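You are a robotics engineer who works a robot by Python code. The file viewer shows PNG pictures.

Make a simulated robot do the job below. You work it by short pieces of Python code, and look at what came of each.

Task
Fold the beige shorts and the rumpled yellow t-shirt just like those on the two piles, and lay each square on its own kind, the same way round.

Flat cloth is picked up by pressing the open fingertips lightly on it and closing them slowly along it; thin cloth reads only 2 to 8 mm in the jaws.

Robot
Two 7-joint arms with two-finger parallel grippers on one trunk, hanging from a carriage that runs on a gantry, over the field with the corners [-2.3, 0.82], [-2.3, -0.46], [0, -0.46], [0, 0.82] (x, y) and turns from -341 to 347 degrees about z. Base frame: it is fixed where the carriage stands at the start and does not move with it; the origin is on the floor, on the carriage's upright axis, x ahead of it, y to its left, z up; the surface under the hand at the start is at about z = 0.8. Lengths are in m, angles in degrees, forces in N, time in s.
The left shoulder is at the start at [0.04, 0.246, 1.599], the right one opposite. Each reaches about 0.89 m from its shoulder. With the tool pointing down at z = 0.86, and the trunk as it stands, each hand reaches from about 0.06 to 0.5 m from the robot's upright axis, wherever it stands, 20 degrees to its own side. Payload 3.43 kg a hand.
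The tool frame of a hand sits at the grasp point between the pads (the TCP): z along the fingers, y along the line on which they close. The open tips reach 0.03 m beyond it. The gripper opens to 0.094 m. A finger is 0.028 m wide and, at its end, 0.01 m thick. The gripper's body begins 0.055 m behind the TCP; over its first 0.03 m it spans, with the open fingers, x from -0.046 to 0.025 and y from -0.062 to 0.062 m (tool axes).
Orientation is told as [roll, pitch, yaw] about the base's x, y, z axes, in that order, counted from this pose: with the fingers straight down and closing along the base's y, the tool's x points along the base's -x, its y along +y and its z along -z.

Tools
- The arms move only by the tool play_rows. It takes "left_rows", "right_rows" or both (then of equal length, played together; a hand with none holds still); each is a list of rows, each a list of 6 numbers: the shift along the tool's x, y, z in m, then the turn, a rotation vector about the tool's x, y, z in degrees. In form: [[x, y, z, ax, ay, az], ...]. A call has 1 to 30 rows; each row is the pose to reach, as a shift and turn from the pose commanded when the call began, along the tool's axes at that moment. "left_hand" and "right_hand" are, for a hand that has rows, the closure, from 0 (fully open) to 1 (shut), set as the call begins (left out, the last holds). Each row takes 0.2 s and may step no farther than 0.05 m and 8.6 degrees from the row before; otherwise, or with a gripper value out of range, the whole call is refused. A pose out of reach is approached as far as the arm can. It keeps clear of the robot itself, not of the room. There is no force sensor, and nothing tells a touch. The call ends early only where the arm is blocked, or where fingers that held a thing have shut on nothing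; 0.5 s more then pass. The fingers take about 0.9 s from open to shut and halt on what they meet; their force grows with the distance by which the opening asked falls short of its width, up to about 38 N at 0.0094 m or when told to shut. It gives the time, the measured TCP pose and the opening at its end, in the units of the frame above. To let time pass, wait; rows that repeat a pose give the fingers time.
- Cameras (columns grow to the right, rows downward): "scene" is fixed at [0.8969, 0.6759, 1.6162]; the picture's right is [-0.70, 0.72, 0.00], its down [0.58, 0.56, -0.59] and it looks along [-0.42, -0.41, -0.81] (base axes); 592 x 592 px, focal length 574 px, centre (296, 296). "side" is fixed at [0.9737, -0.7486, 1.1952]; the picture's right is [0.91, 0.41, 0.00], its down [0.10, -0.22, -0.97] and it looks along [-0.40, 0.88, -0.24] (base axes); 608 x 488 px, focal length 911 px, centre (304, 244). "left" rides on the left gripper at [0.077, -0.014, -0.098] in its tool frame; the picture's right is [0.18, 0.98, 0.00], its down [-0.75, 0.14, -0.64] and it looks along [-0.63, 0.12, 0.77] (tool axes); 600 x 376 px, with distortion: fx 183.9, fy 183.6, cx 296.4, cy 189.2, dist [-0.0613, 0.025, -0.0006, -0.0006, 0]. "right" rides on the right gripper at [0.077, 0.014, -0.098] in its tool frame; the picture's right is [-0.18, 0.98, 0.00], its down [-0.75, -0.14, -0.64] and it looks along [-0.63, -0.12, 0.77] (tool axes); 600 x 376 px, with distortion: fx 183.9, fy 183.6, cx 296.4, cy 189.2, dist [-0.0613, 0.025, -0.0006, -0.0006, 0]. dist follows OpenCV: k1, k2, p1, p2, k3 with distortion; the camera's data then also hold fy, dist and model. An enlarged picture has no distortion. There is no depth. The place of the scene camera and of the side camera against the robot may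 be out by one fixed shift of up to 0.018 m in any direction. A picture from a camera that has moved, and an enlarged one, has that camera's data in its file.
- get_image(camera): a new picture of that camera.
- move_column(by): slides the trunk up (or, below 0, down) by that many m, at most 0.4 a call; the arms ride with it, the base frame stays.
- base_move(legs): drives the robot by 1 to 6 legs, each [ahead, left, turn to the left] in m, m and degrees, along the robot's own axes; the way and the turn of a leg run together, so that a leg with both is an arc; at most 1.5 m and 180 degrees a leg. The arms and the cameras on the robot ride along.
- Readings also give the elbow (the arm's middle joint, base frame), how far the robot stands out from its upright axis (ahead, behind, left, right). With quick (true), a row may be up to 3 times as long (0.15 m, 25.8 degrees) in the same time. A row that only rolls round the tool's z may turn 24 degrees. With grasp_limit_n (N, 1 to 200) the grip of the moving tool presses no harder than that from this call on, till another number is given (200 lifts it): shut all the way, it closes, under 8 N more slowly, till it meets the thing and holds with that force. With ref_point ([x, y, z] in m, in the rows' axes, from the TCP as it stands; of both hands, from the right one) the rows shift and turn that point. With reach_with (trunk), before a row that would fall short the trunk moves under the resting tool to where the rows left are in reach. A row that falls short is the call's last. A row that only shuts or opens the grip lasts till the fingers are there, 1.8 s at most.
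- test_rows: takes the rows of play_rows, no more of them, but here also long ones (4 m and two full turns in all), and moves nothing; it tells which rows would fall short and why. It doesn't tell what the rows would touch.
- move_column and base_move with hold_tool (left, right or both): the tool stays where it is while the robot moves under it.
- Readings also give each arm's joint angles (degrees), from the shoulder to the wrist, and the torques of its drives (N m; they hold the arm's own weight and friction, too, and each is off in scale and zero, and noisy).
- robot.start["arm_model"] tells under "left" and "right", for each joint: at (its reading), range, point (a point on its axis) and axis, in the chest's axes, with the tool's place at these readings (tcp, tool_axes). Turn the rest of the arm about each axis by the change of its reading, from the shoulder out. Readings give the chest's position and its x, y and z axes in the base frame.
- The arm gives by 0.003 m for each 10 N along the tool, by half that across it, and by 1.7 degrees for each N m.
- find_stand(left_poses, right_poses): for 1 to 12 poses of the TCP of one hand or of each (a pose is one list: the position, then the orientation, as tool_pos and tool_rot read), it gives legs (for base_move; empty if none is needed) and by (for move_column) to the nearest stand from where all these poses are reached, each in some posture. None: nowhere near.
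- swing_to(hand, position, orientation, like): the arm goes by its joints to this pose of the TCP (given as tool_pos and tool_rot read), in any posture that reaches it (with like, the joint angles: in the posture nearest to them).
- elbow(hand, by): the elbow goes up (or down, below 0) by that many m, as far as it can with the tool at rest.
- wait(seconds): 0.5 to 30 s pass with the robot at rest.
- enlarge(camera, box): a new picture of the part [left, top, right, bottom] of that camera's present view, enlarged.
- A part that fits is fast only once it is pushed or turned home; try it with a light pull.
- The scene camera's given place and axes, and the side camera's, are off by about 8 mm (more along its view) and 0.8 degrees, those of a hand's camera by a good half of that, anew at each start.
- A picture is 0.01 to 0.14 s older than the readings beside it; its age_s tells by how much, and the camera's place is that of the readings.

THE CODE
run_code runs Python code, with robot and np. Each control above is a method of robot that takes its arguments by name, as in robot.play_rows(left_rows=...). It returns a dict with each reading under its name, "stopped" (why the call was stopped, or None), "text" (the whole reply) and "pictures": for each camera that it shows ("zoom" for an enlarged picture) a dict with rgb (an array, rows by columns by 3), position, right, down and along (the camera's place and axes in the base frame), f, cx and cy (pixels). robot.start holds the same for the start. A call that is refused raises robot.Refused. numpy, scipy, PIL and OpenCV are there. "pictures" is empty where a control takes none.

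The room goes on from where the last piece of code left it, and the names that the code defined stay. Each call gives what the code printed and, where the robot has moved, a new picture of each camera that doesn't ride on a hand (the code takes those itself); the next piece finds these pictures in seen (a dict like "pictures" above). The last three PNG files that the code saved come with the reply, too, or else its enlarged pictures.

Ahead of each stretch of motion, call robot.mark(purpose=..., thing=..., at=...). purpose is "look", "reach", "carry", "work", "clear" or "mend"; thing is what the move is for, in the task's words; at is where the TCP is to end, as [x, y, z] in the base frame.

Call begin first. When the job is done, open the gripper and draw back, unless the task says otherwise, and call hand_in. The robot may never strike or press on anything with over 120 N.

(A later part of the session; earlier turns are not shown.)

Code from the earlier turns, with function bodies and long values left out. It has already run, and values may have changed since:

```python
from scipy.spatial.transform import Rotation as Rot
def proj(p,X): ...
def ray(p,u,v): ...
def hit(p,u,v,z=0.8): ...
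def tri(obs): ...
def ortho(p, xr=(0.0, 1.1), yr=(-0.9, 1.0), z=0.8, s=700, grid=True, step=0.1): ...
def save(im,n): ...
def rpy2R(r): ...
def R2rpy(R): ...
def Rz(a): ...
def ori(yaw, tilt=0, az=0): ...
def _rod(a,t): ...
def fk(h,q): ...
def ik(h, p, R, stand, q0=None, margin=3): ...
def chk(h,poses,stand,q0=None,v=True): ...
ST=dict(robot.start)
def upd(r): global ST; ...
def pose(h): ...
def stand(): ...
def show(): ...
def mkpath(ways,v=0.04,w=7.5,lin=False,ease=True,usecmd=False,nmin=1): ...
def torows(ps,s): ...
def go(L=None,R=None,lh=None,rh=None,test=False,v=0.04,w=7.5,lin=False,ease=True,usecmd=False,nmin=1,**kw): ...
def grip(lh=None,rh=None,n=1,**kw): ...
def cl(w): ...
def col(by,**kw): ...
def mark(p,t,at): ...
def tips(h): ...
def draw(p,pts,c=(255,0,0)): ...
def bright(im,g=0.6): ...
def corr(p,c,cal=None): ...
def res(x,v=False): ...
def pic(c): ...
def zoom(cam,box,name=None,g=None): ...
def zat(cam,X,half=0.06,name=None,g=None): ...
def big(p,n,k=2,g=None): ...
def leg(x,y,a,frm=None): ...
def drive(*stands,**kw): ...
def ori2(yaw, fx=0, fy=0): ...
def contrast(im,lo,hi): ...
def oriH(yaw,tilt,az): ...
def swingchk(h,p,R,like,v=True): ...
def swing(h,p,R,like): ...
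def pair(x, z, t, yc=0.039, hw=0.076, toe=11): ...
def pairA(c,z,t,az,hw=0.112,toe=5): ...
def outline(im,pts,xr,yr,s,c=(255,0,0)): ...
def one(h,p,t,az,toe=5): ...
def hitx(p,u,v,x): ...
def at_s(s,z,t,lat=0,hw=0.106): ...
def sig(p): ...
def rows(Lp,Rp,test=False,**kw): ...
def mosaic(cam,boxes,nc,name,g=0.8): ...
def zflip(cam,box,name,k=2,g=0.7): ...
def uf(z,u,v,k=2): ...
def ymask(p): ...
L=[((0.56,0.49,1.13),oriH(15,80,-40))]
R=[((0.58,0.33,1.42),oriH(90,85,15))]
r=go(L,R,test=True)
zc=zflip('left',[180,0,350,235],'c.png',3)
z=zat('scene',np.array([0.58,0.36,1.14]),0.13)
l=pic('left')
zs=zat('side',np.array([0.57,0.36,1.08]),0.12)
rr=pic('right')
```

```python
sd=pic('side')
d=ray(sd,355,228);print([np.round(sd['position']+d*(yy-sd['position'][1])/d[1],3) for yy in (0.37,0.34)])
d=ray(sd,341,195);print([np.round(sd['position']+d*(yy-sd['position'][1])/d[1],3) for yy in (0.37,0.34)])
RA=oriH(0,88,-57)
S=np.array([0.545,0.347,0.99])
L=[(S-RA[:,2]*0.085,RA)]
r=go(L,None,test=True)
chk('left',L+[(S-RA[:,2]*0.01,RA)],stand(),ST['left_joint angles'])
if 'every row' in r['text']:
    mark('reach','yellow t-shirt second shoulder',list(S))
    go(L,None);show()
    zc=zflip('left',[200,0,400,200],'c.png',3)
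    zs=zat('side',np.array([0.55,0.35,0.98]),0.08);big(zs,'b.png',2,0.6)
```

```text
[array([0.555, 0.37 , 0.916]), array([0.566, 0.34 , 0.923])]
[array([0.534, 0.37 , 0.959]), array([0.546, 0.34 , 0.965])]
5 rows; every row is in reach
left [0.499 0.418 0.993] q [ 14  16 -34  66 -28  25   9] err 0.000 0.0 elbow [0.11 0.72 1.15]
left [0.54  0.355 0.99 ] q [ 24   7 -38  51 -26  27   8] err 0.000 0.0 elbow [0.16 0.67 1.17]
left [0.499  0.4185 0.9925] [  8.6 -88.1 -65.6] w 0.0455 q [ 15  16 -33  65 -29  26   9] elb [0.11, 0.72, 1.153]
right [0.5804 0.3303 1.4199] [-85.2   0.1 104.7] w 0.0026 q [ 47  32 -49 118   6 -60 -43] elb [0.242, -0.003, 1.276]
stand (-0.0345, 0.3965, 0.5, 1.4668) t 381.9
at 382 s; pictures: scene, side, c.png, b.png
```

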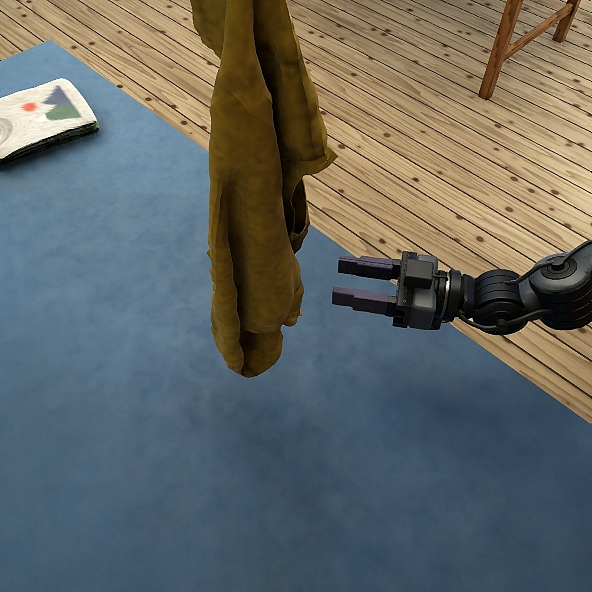

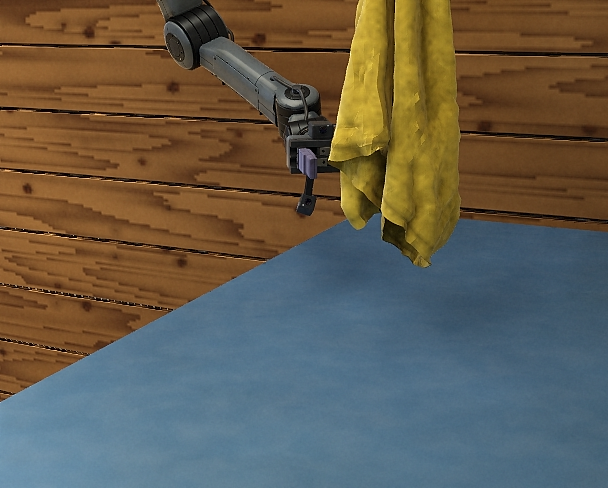

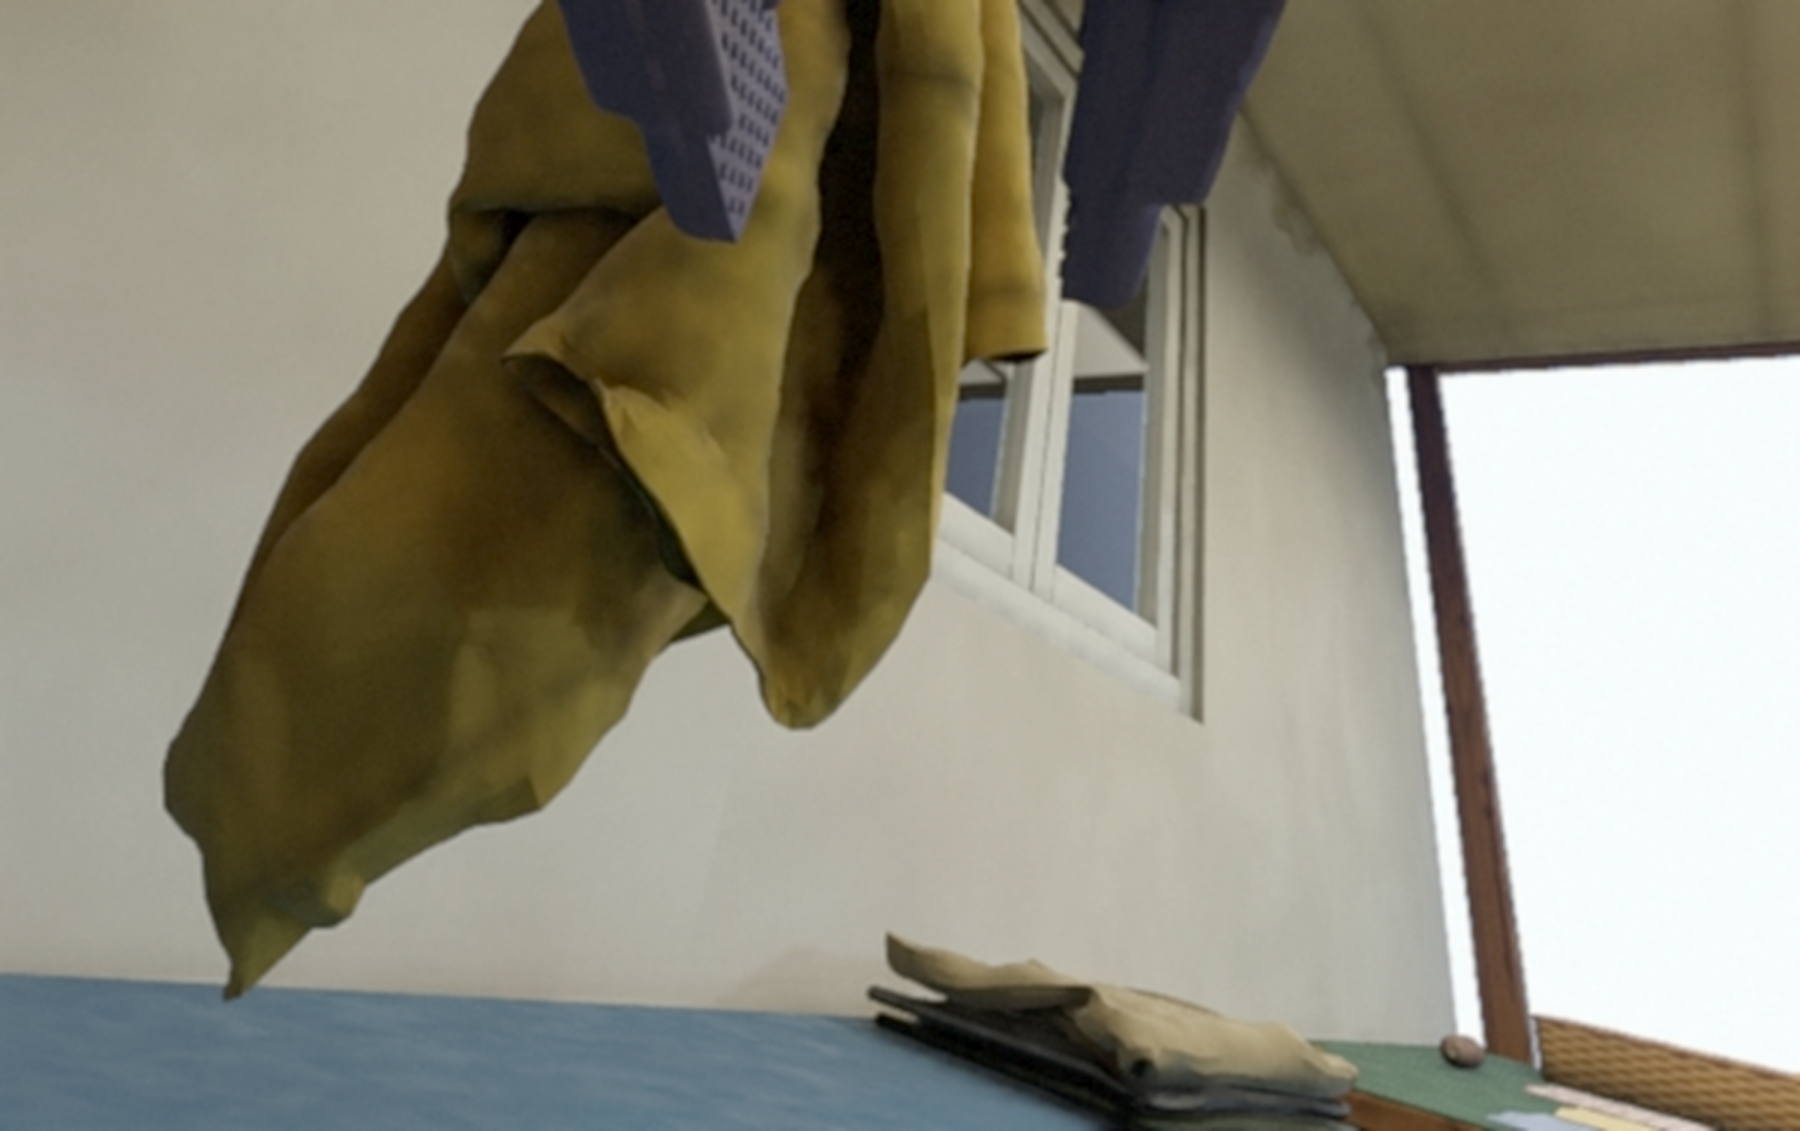

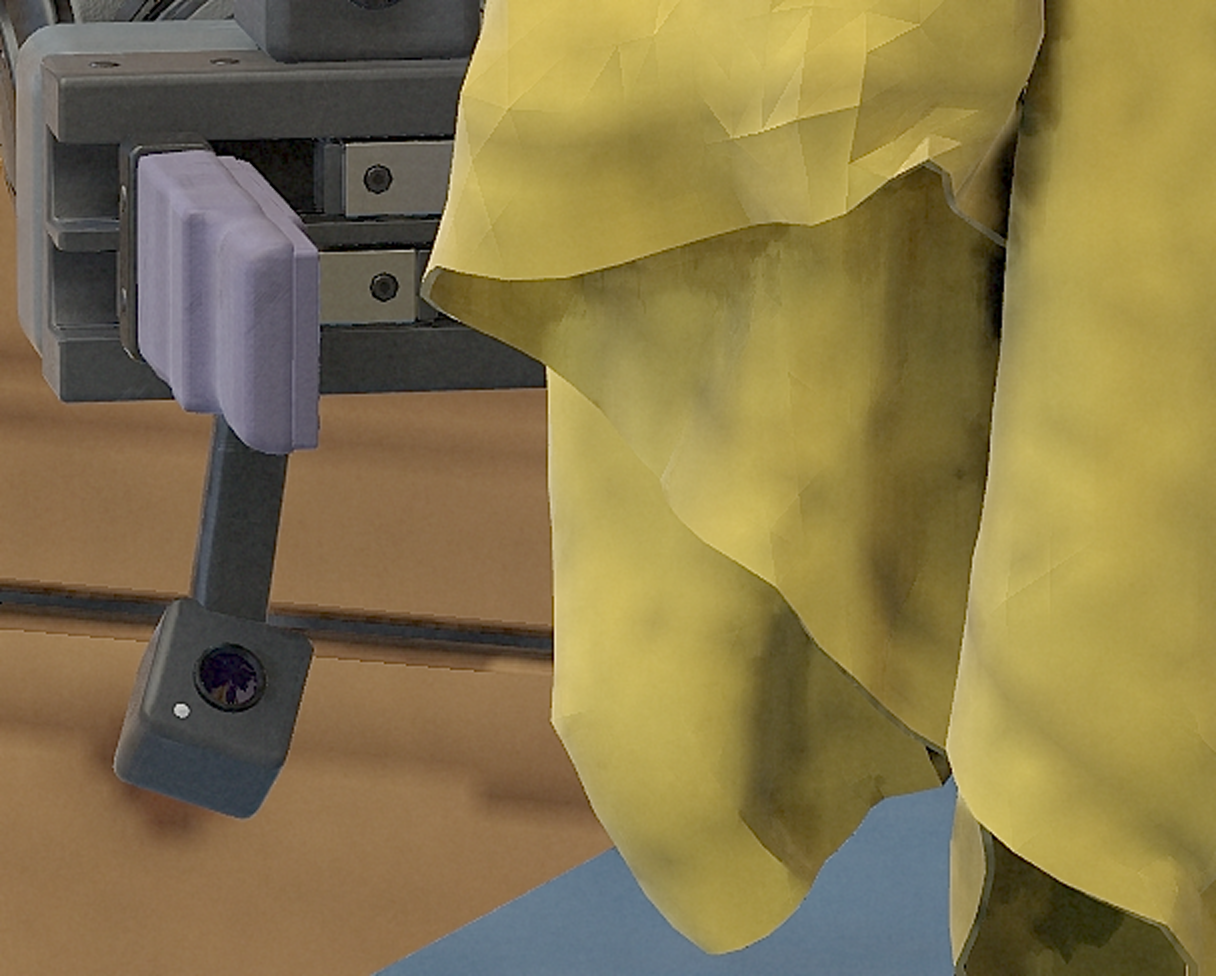

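```python
Cc=tri([uf(zc,930,578,3),(zs,553/2,720/2)]);print(Cc)
K=tri([uf(zc,935,78,3),(l,*proj(l,np.array([0.55,0.351,1.058])))]);print('kink',K)
p,uu,vv=uf(zc,940,370,3);d=ray(p,uu,vv)
print([np.round(p['position']+d*(yy-p['position'][1])/d[1],3) for yy in (0.36,0.35,0.34,0.33)])
p,uu,vv=uf(zc,915,370,3);d=ray(p,uu,vv)
print([np.round(p['position']+d*(yy-p['position'][1])/d[1],3) for yy in (0.36,0.35,0.34,0.33)])
print(tri([uf(zc,800,727,3),(zs,718/2,952/2)]))
```

```text
(array([0.5588, 0.3091, 0.9592]), [array([ 0.2, -3. ]), array([ 0.4, -6.4])])
kink (array([0.5507, 0.3504, 1.058 ]), [array([-0.4,  0. ]), array([ 0.2, -0. ])])
[array([0.529, 0.36 , 0.982]), array([0.536, 0.35 , 0.986]), array([0.543, 0.34 , 0.991]), array([0.55 , 0.33 , 0.996])]
[array([0.534, 0.36 , 0.982]), array([0.541, 0.35 , 0.987]), array([0.549, 0.34 , 0.991]), array([0.557, 0.33 , 0.996])]
(array([0.5817, 0.3112, 0.9305]), [array([-0.8, -3.6]), array([ 3.2, -6.5])])
at 382 s; pictures: none, as the robot has not moved
```

```python
zc0=zc
go([(np.array([0.532,0.360,0.992]),RA)],None,lh=cl(0.04),v=0.025);show()
zc=zflip('left',[200,0,400,200],'c.png',3)
zs=zat('side',np.array([0.55,0.35,0.98]),0.08);big(zs,'b.png',2,0.6)
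z=zat('scene',np.array([0.55,0.35,0.99]),0.07);big(z,'a.png',2,0.5)
```

```text
left [0.5317 0.3606 0.9923] [  4.1 -87.6 -61.2] w 0.0403 q [ 22   8 -36  54 -27  25   7] elb [0.151, 0.672, 1.163]
right [0.5804 0.3305 1.4199] [-85.3   0.1 104.7] w 0.0026 q [ 47  32 -49 118   6 -60 -43] elb [0.242, -0.003, 1.276]
stand (-0.0345, 0.3965, 0.5, 1.4668) t 383.2
at 383 s; pictures: scene, side, c.png, b.png, a.png
```

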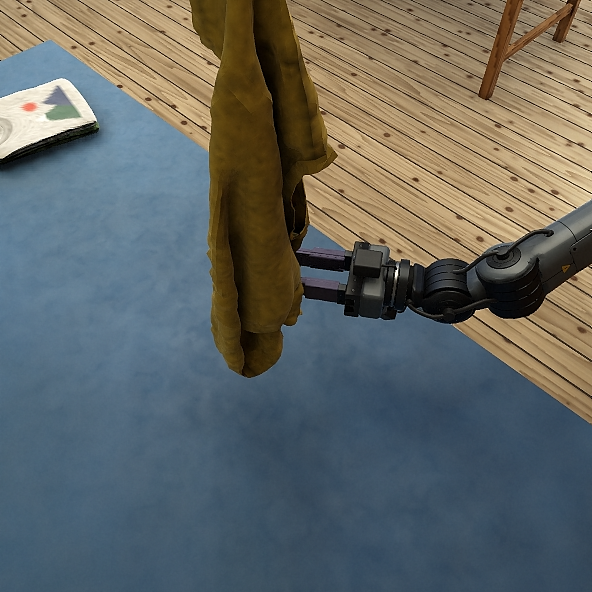

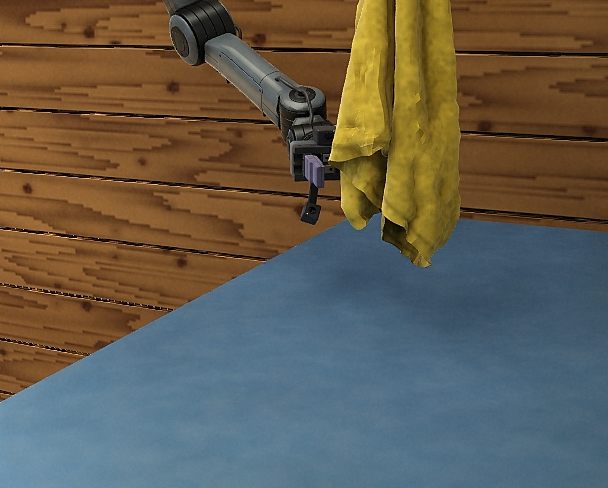

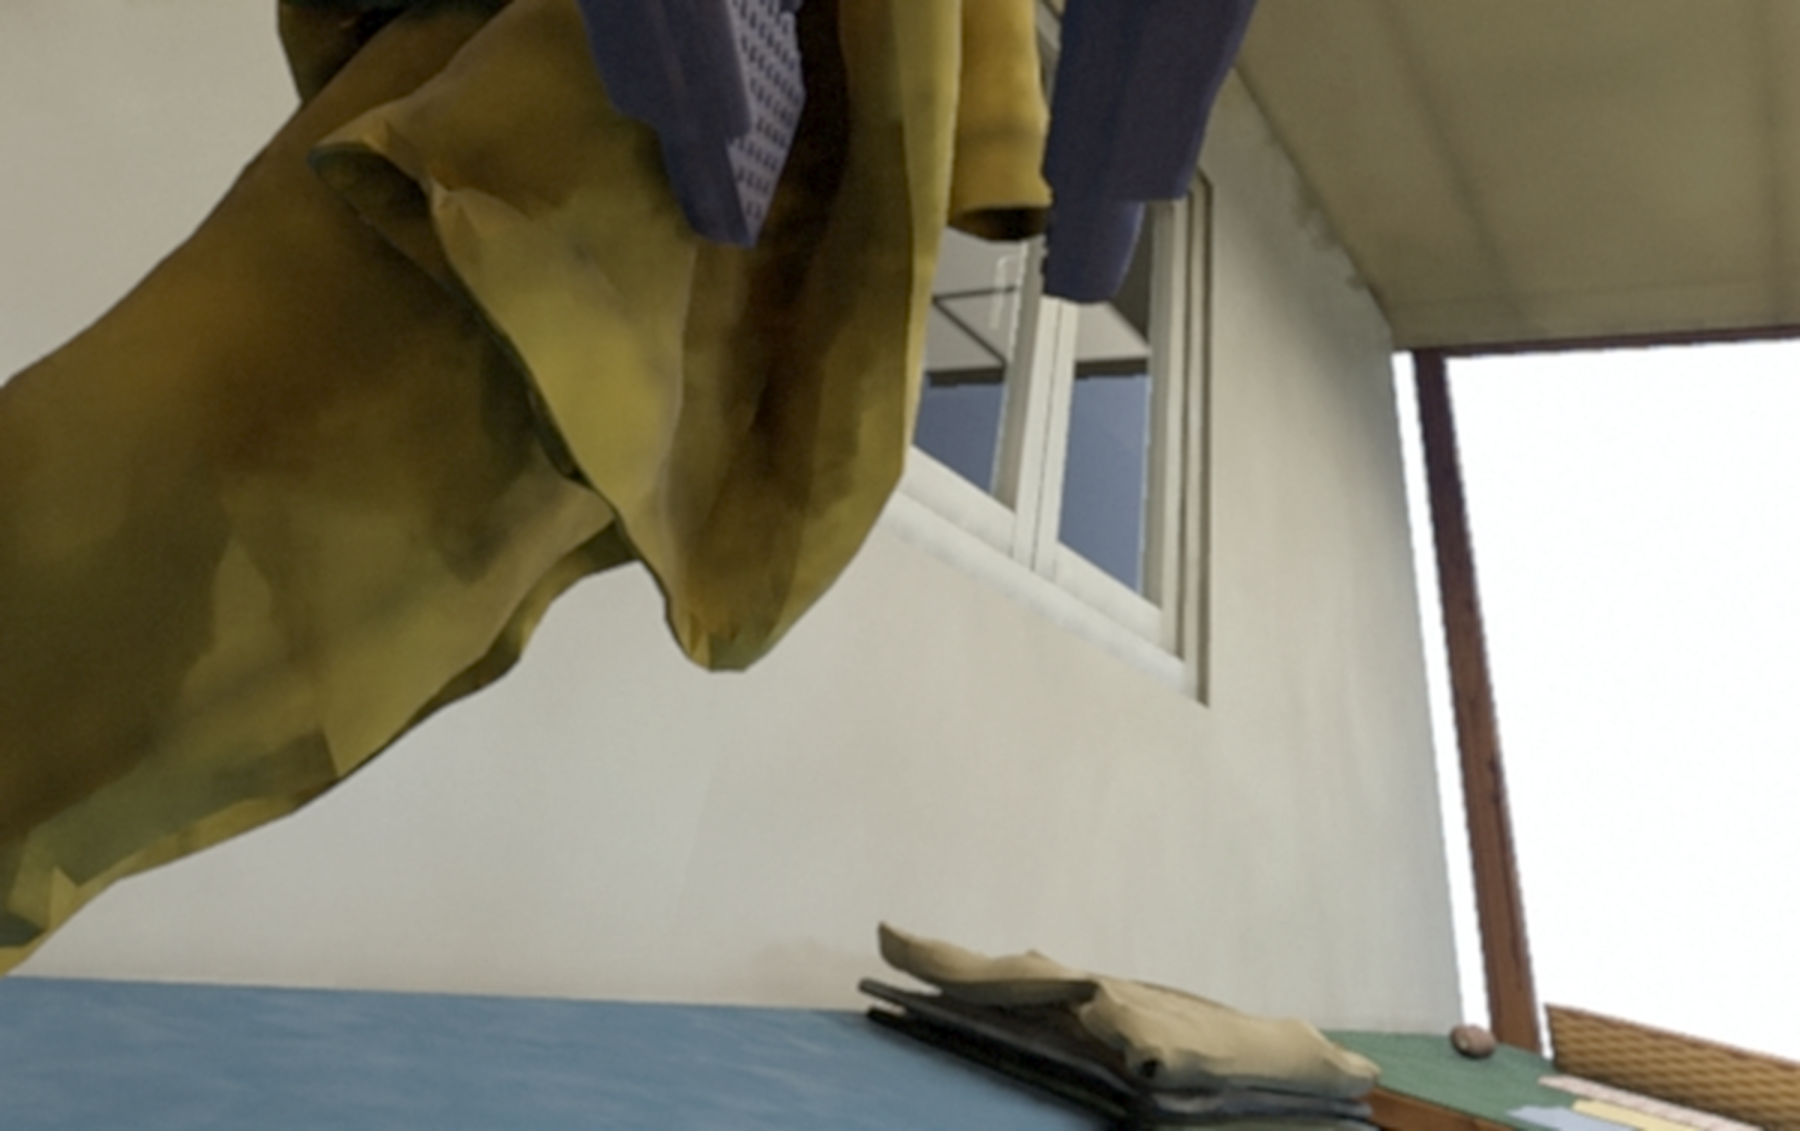

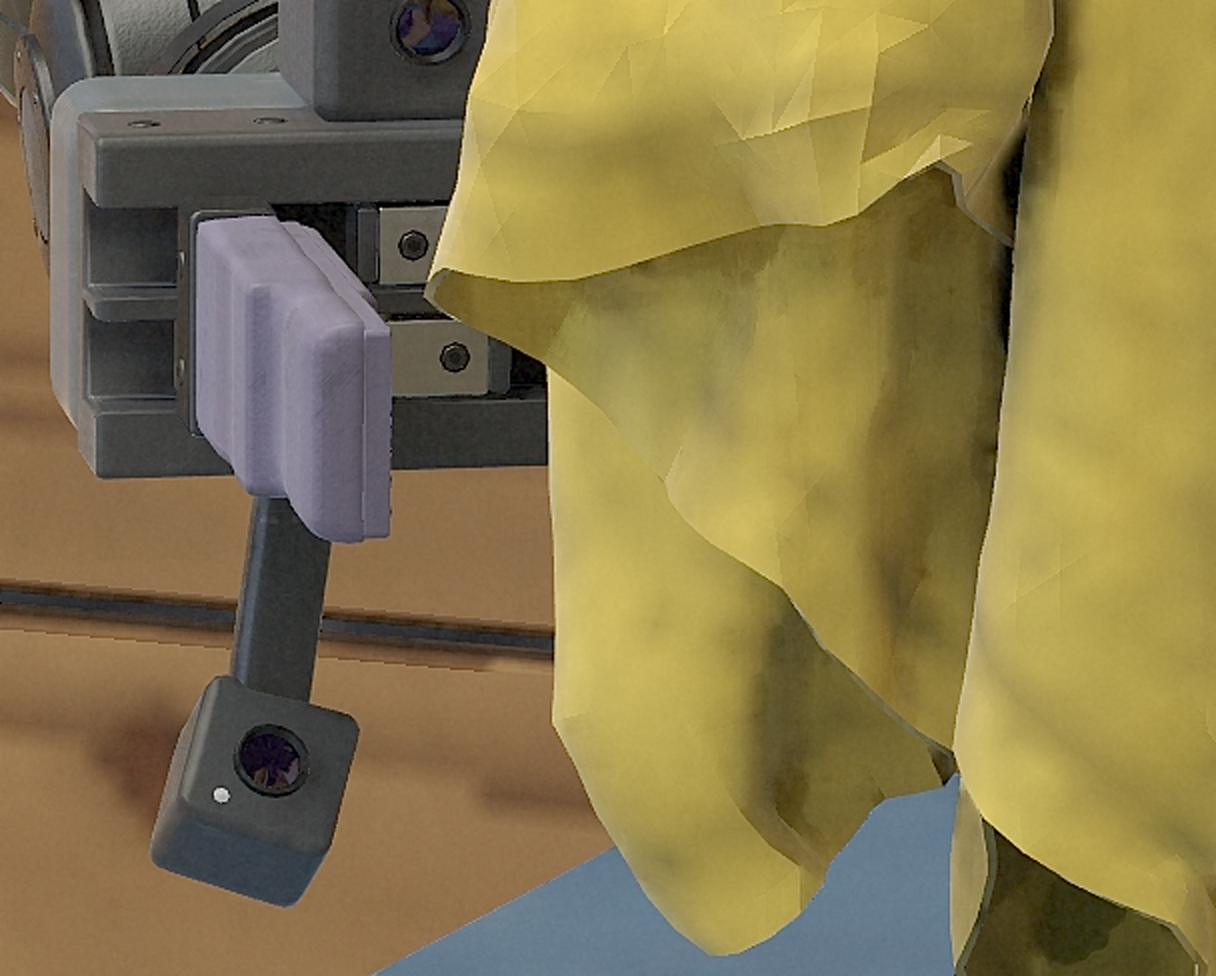

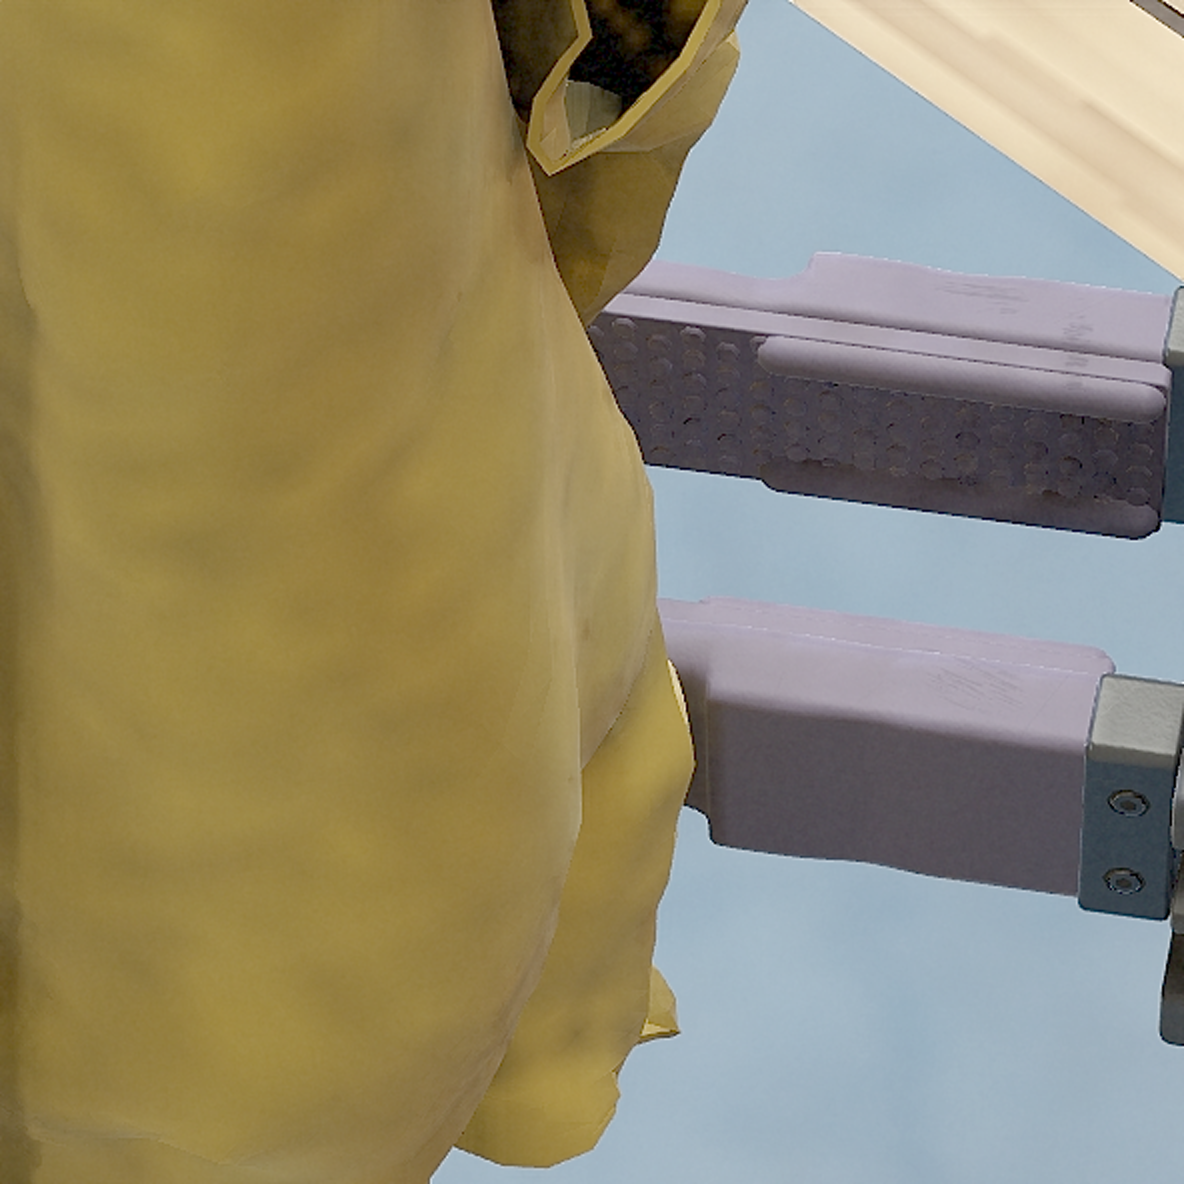

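```python
print('corner',tri([uf(zc0,930,578,3),uf(zc,903,475,3)]))
print('low',tri([uf(zc0,800,727,3),uf(zc,725,668,3)]))
print('seam kink',tri([uf(zc0,928,312,3),uf(zc,903,105,3)]))
print('hemB',tri([uf(zc0,1045,352,3),uf(zc,1050,208,3)]))
print('underarm',tri([uf(zc0,503,357,3),uf(zc,308,155,3)]))
print(pose('left')[0]+0.03*RA[:,2])
```

```text
corner (array([0.5562, 0.3136, 0.9598]), [array([ 0.4, -0.1]), array([-0.5,  0.2])])
low (array([0.5738, 0.322 , 0.9314]), [array([-0. ,  0.1]), array([ 0.1, -0.1])])
seam kink (array([0.5396, 0.3515, 0.9974]), [array([-0.1,  0. ]), array([ 0.2, -0. ])])
hemB (array([0.5478, 0.2933, 1.0155]), [array([1. , 0.1]), array([-1.3, -0.1])])
underarm (array([0.6005, 0.3949, 0.9738]), [array([ 0.1, -0.1]), array([-0.1,  0.1])])
[0.548  0.3355 0.9913]
at 383 s; pictures: none, as the robot has not moved
```

```python
RA2=oriH(0,95,-57)
go([(np.array([0.541,0.347,0.988]),RA2)],None,v=0.025)
grip(lh=1.0);show()
zc=zflip('left',[200,40,400,220],'c.png',2)
zs=zat('side',np.array([0.55,0.35,0.98]),0.08);big(zs,'b.png',2,0.6)
```

```text
widths 0.0022 0.0026
left [0.5413 0.3463 0.9877] [-175.6  -85.   118.4] w 0.0022 q [ 28   2 -39  38 -26  40   5] elb [0.182, 0.64, 1.178]
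right [0.5805 0.3303 1.4199] [-85.3   0.1 104.7] w 0.0026 q [ 47  32 -49 118   6 -60 -43] elb [0.242, -0.003, 1.276]
stand (-0.0345, 0.3965, 0.5, 1.4668) t 384.9
at 385 s; pictures: scene, side, c.png, b.png
```

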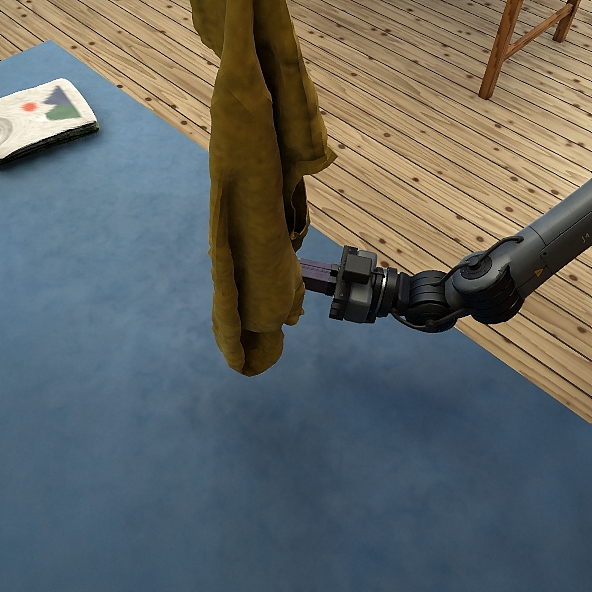

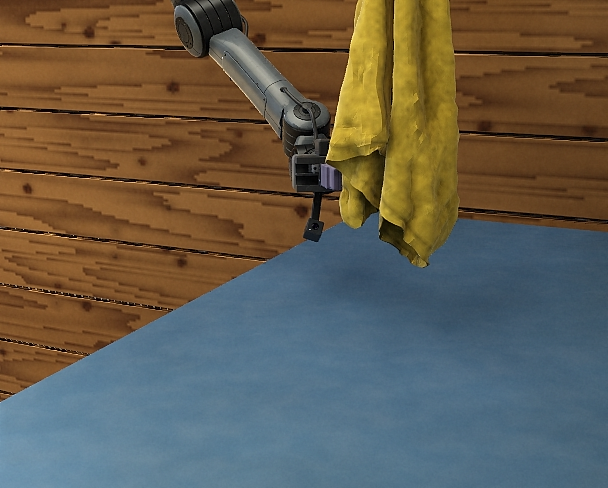

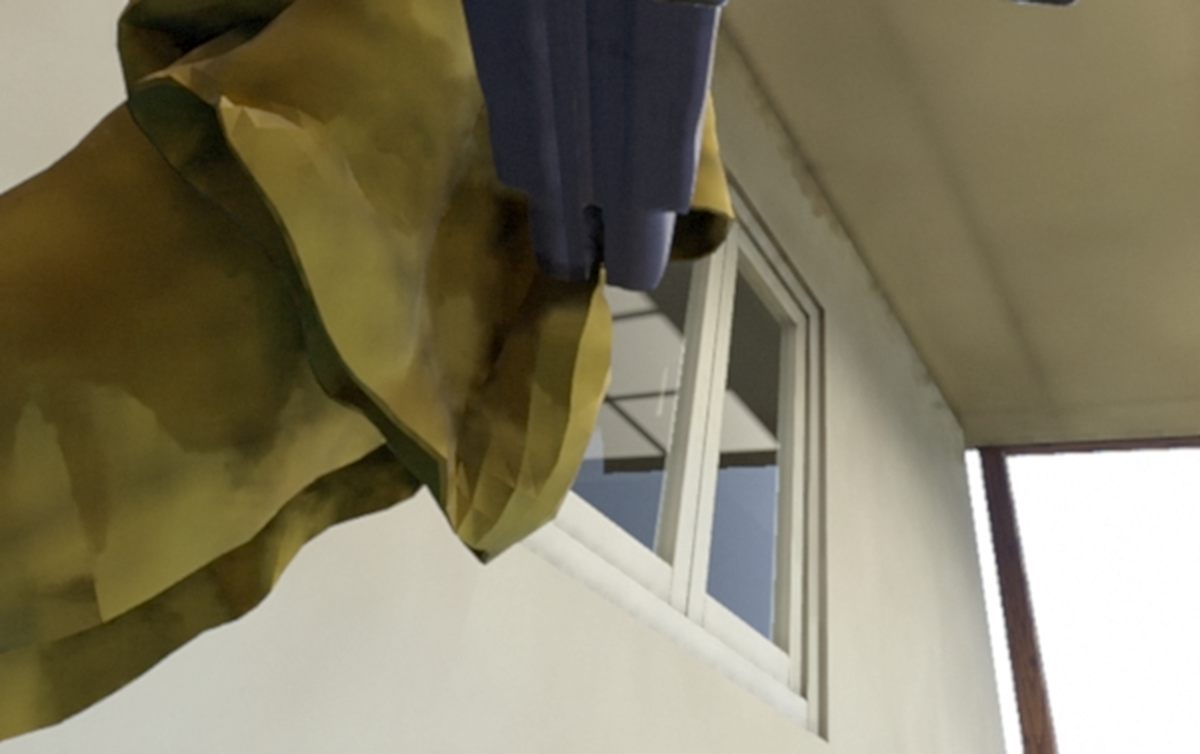

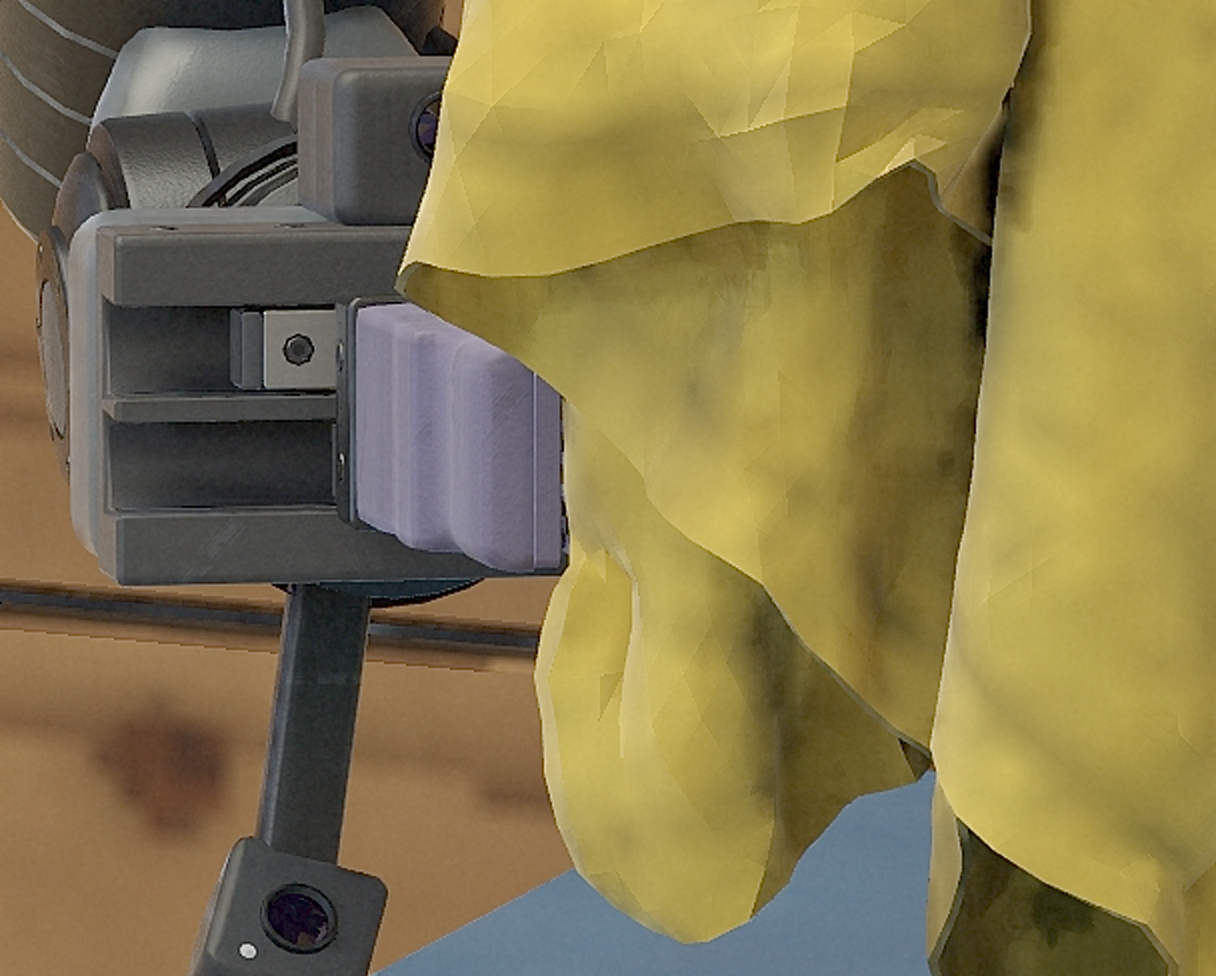

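```python
def tipP(tip,R): return (np.array(tip)-0.03*R[:,2],R)
L=[tipP((0.57,0.44,1.08),oriH(-30,90,-40)),tipP((0.60,0.53,1.25),oriH(-65,87,-25)),tipP((0.62,0.535,1.38),oriH(-90,85,-12))]
R=[tipP((0.61,0.27,1.41),oriH(90,85,15)),tipP((0.615,0.17,1.39),oriH(90,85,15)),tipP((0.62,0.125,1.38),oriH(90,85,15))]
for a,b in zip(L,R): print(np.linalg.norm(a[0]+0.03*a[1][:,2]-b[0]-0.03*b[1][:,2]))
r=go(L,R,test=True)
chk('left',L,stand(),ST['left_joint angles']);chk('right',R,stand(),ST['right_joint angles'])
if 'every row' in r['text']:
    mark('work','yellow t-shirt: spread it by the shoulders',[0.6,0.54,1.38])
    go(L,R);show()
    l=pic('left');big(l,'a.png',2,0.7)
    rr=pic('right');big(rr,'b.png',2,0.7)
    s=pic('scene');big(s,'c.png',2,0.6)
```

```text
0.37336309405188933
0.3865553000542096
0.41000000000000003
15 rows; every row is in reach
left [0.547 0.459 1.08 ] q [ 10  20 -32  85 -10  10  -9] err 0.000 0.0 elbow [0.09 0.74 1.15]
left [0.573 0.543 1.252] q [ 14  32 -28 111  -3 -21 -29] err 0.000 0.0 elbow [0.1  0.81 1.19]
left [0.591 0.541 1.383] q [ 32  32 -34 118   2 -51 -49] err 0.000 0.0 elbow [0.18 0.81 1.23]
right [0.581 0.262 1.413] q [ 42  41 -39 121  -8 -53 -31] err 0.000 0.0 elbow [ 0.21 -0.06  1.28]
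right [0.586 0.162 1.393] q [ 34  56 -31 121 -12 -38 -22] err 0.000 0.0 elbow [ 0.14 -0.12  1.31]
right [0.591 0.117 1.383] q [ 30  62 -29 118 -10 -30 -19] err 0.000 0.0 elbow [ 0.12 -0.14  1.33]
left [0.5885 0.5417 1.3823] [  85.3    0.2 -101.7] w 0.0022 q [ 31  30 -33 118   3 -51 -52] elb [0.177, 0.803, 1.223]
right [0.5919 0.1176 1.3829] [-84.8   0.1 105.3] w 0.0026 q [ 27  59 -24 117 -14 -30 -21] elb [0.12, -0.13, 1.315]
stand (-0.0345, 0.3965, 0.5, 1.4667) t 388.8
at 390 s; pictures: scene, side, a.png, b.png, c.png
```

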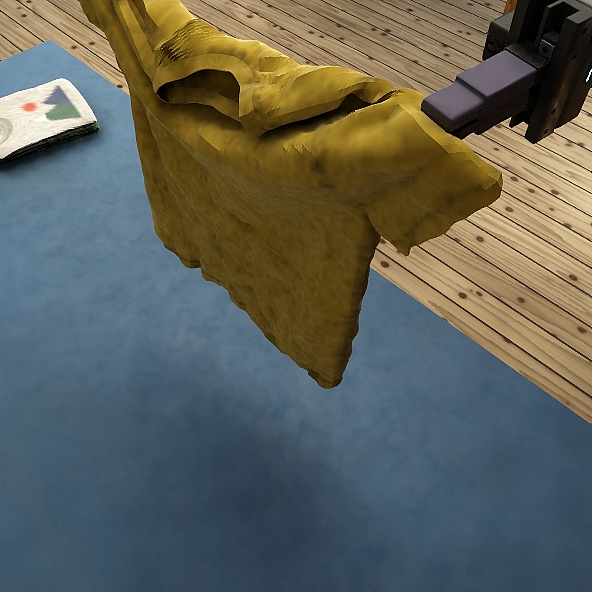

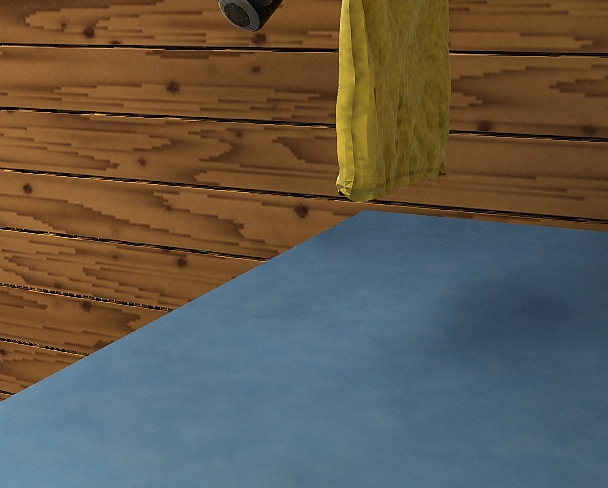

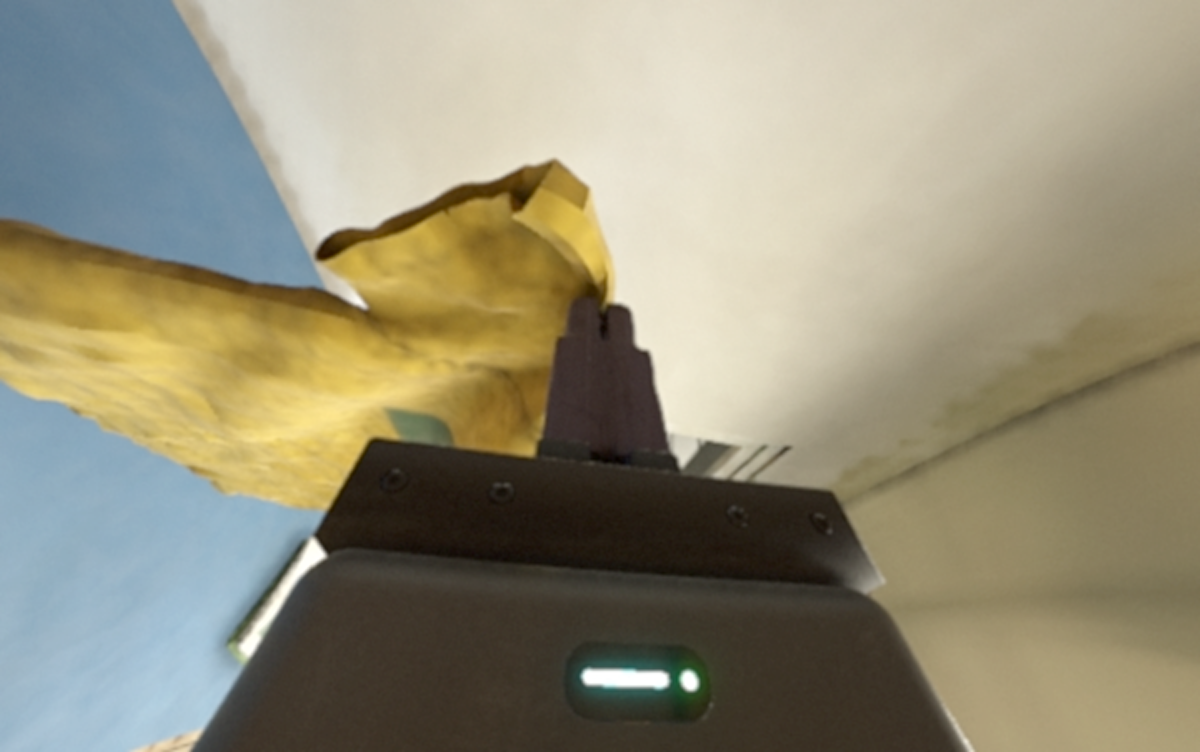

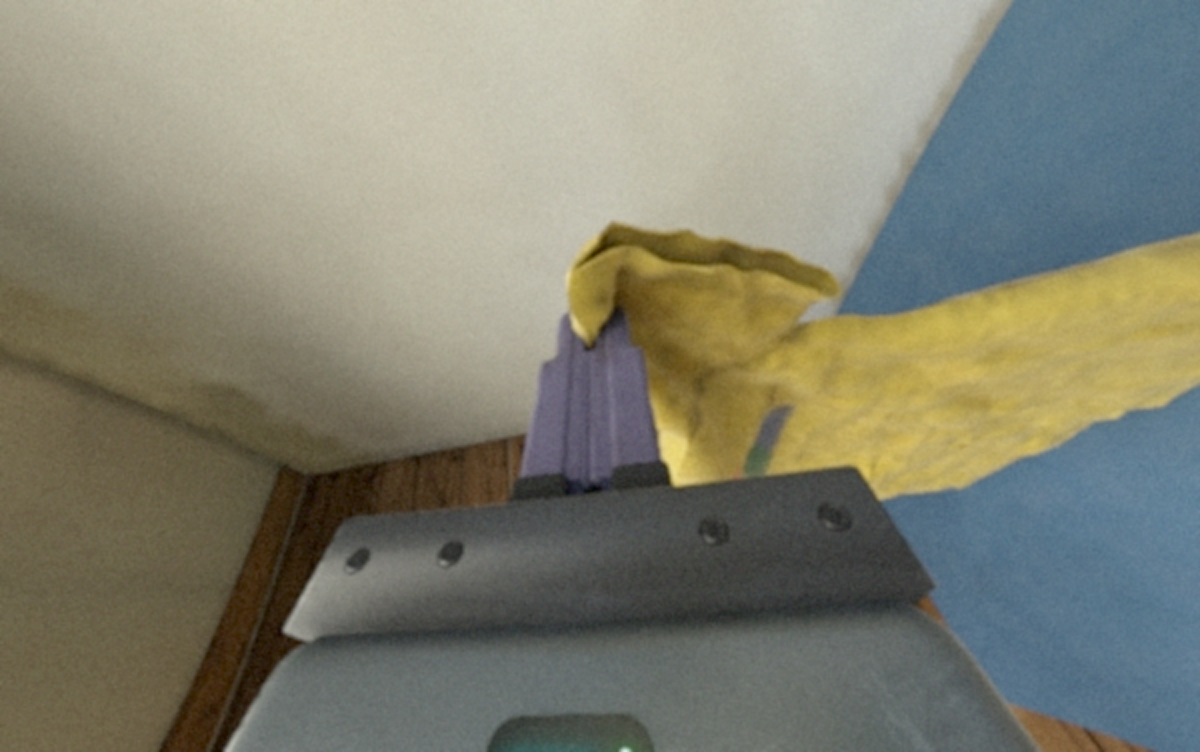

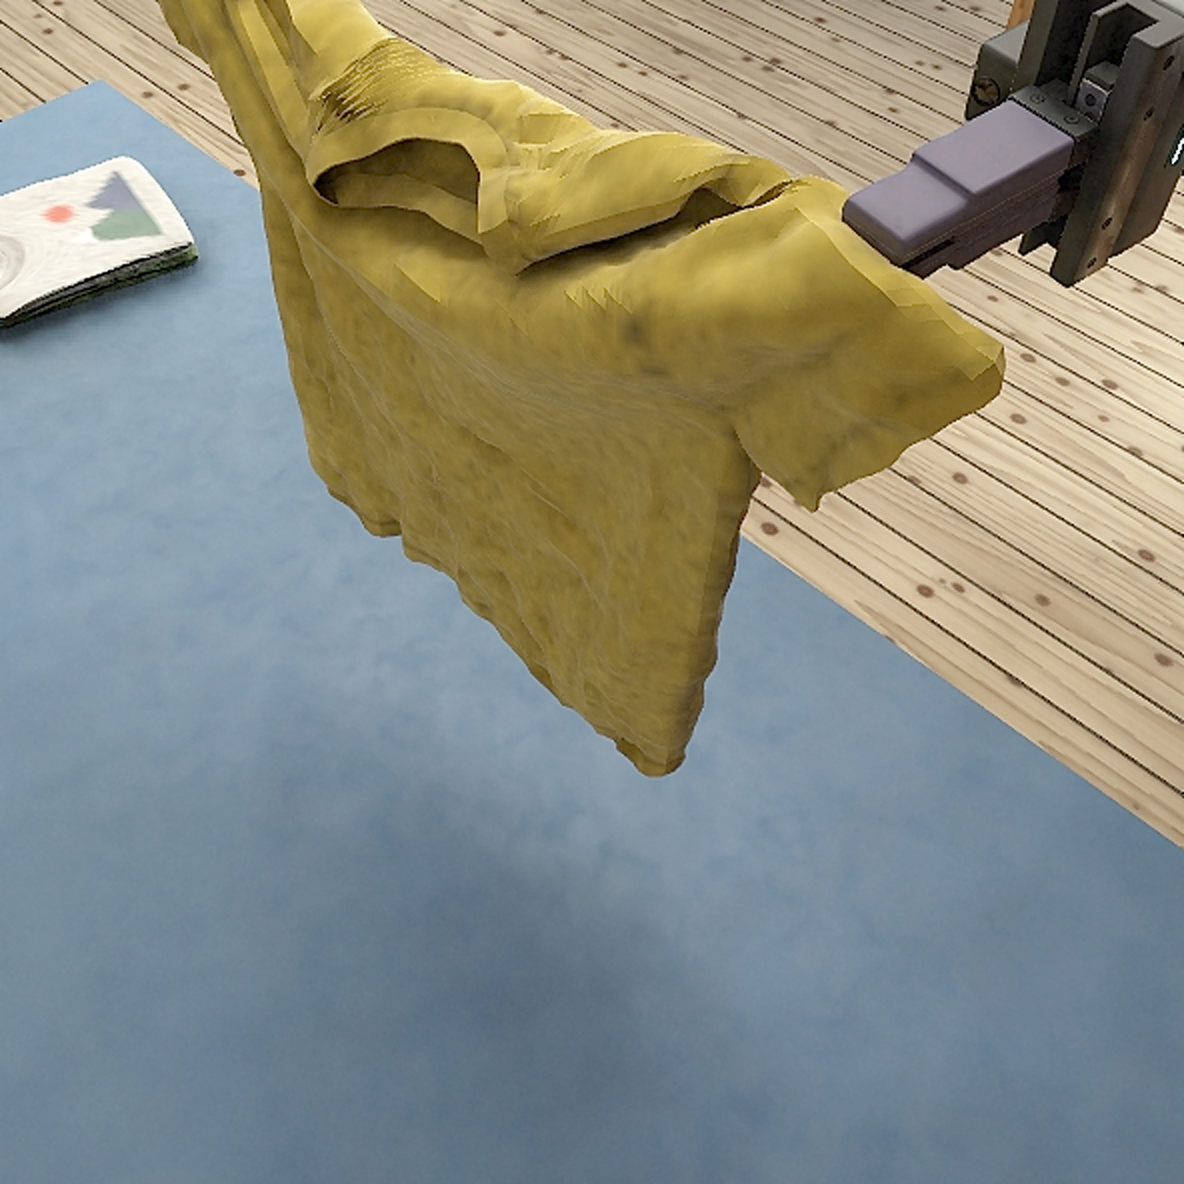

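```python
sd=pic('side');s=pic('scene')
print('hem R',tri([(sd,349,200),(s,172,249)]));print('hem L',tri([(sd,444,174),(s,332,387)]))
YC=0.285
def sp(x,z,t,hw=0.21,yc=None,toe=(14,17)):
    yc=YC if yc is None else yc
    Ry=Rot.from_euler('y',-t,degrees=True).as_matrix()
    Rl=Ry@ori(-90,toe[0],-90);Rr=Ry@ori(90,toe[1],90)
    return tipP((x,yc+hw,z),Rl),tipP((x,yc-hw,z),Rr)
W1=[sp(0.85,1.275,80)]
W2=[sp(0.80,1.215,75),sp(0.70,1.10,68),sp(0.58,0.98,62),sp(0.46,0.875,58),sp(0.372,0.818,58)]
r=go([w[0] for w in W1+W2],[w[1] for w in W1+W2],test=True)
chk('left',[w[0] for w in W1+W2],stand(),ST['left_joint angles']);chk('right',[w[1] for w in W1+W2],stand(),ST['right_joint angles'])
if 'every row' in r['text']:
    mark('carry','yellow t-shirt: lay it face down',[0.82,YC+0.21,1.275])
    go([w[0] for w in W1],[w[1] for w in W1],v=0.025);show()
    sd=pic('side');big(sd,'a.png',2,0.7)
    l=pic('left');big(l,'b.png',2,0.7)
```

```text
hem R (array([0.6269, 0.1828, 0.9886]), [array([7. , 4.5]), array([ 2.8, -5.7])])
hem L (array([0.6363, 0.4954, 0.9762]), [array([-2., -1.]), array([-1.3,  2.2])])
25 rows; every row is in reach
left [0.821 0.502 1.28 ] q [ 56   7 -36  50  -3 -18 -54] err 0.000 0.0 elbow [0.3  0.67 1.3 ]
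left [0.772 0.502 1.223] q [ 46  11 -37  63  -3 -25 -52] err 0.000 0.0 elbow [0.26 0.69 1.25]
left [0.673 0.502 1.111] q [ 29  17 -40  78   2 -29 -51] err 0.000 0.0 elbow [0.19 0.72 1.19]
left [0.554 0.502 0.994] q [ 14  21 -45  85  11 -26 -53] err 0.000 0.0 elbow [0.1  0.75 1.16]
left [0.435 0.502 0.89 ] q [  1  22 -50  84  21 -17 -55] err 0.000 0.0 elbow [0.03 0.75 1.14]
left [0.347 0.502 0.833] q [ -7  21 -53  79  29  -7 -57] err 0.000 0.0 elbow [-0.02  0.74  1.14]
right [0.822 0.066 1.28 ] q [ 60  30 -41  44 -19   3 -40] err 0.000 0.0 elbow [0.28 0.   1.34]
right [0.772 0.066 1.222] q [ 49  36 -39  59 -18  -3 -35] err 0.000 0.0 elbow [ 0.24 -0.03  1.3 ]
right [0.673 0.066 1.111] q [ 31  44 -39  75 -12  -6 -31] err 0.000 0.0 elbow [ 0.16 -0.07  1.26]
right [0.555 0.066 0.993] q [ 12  49 -40  83  -2  -5 -31] err 0.000 0.0 elbow [ 0.08 -0.09  1.24]
right [0.436 0.066 0.89 ] q [ -2  48 -43  82  10   2 -34] err 0.000 0.0 elbow [ 0.02 -0.09  1.22]
right [0.348 0.066 0.833] q [-11  44 -45  77  19  10 -37] err 0.000 0.0 elbow [-0.02 -0.07  1.21]
left [0.8211 0.5008 1.2802] [  80.1   -2.5 -103.8] w 0.0022 q [ 57   7 -38  48  -3 -17 -52] elb [0.298, 0.668, 1.303]
right [0.8216 0.0658 1.2805] [-80.3  -2.9 106.8] w 0.0026 q [ 60  29 -38  43 -20   3 -42] elb [0.285, 0.006, 1.337]
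stand (-0.0345, 0.3965, 0.5, 1.4668) t 393.0
at 394 s; pictures: scene, side, a.png, b.png
```

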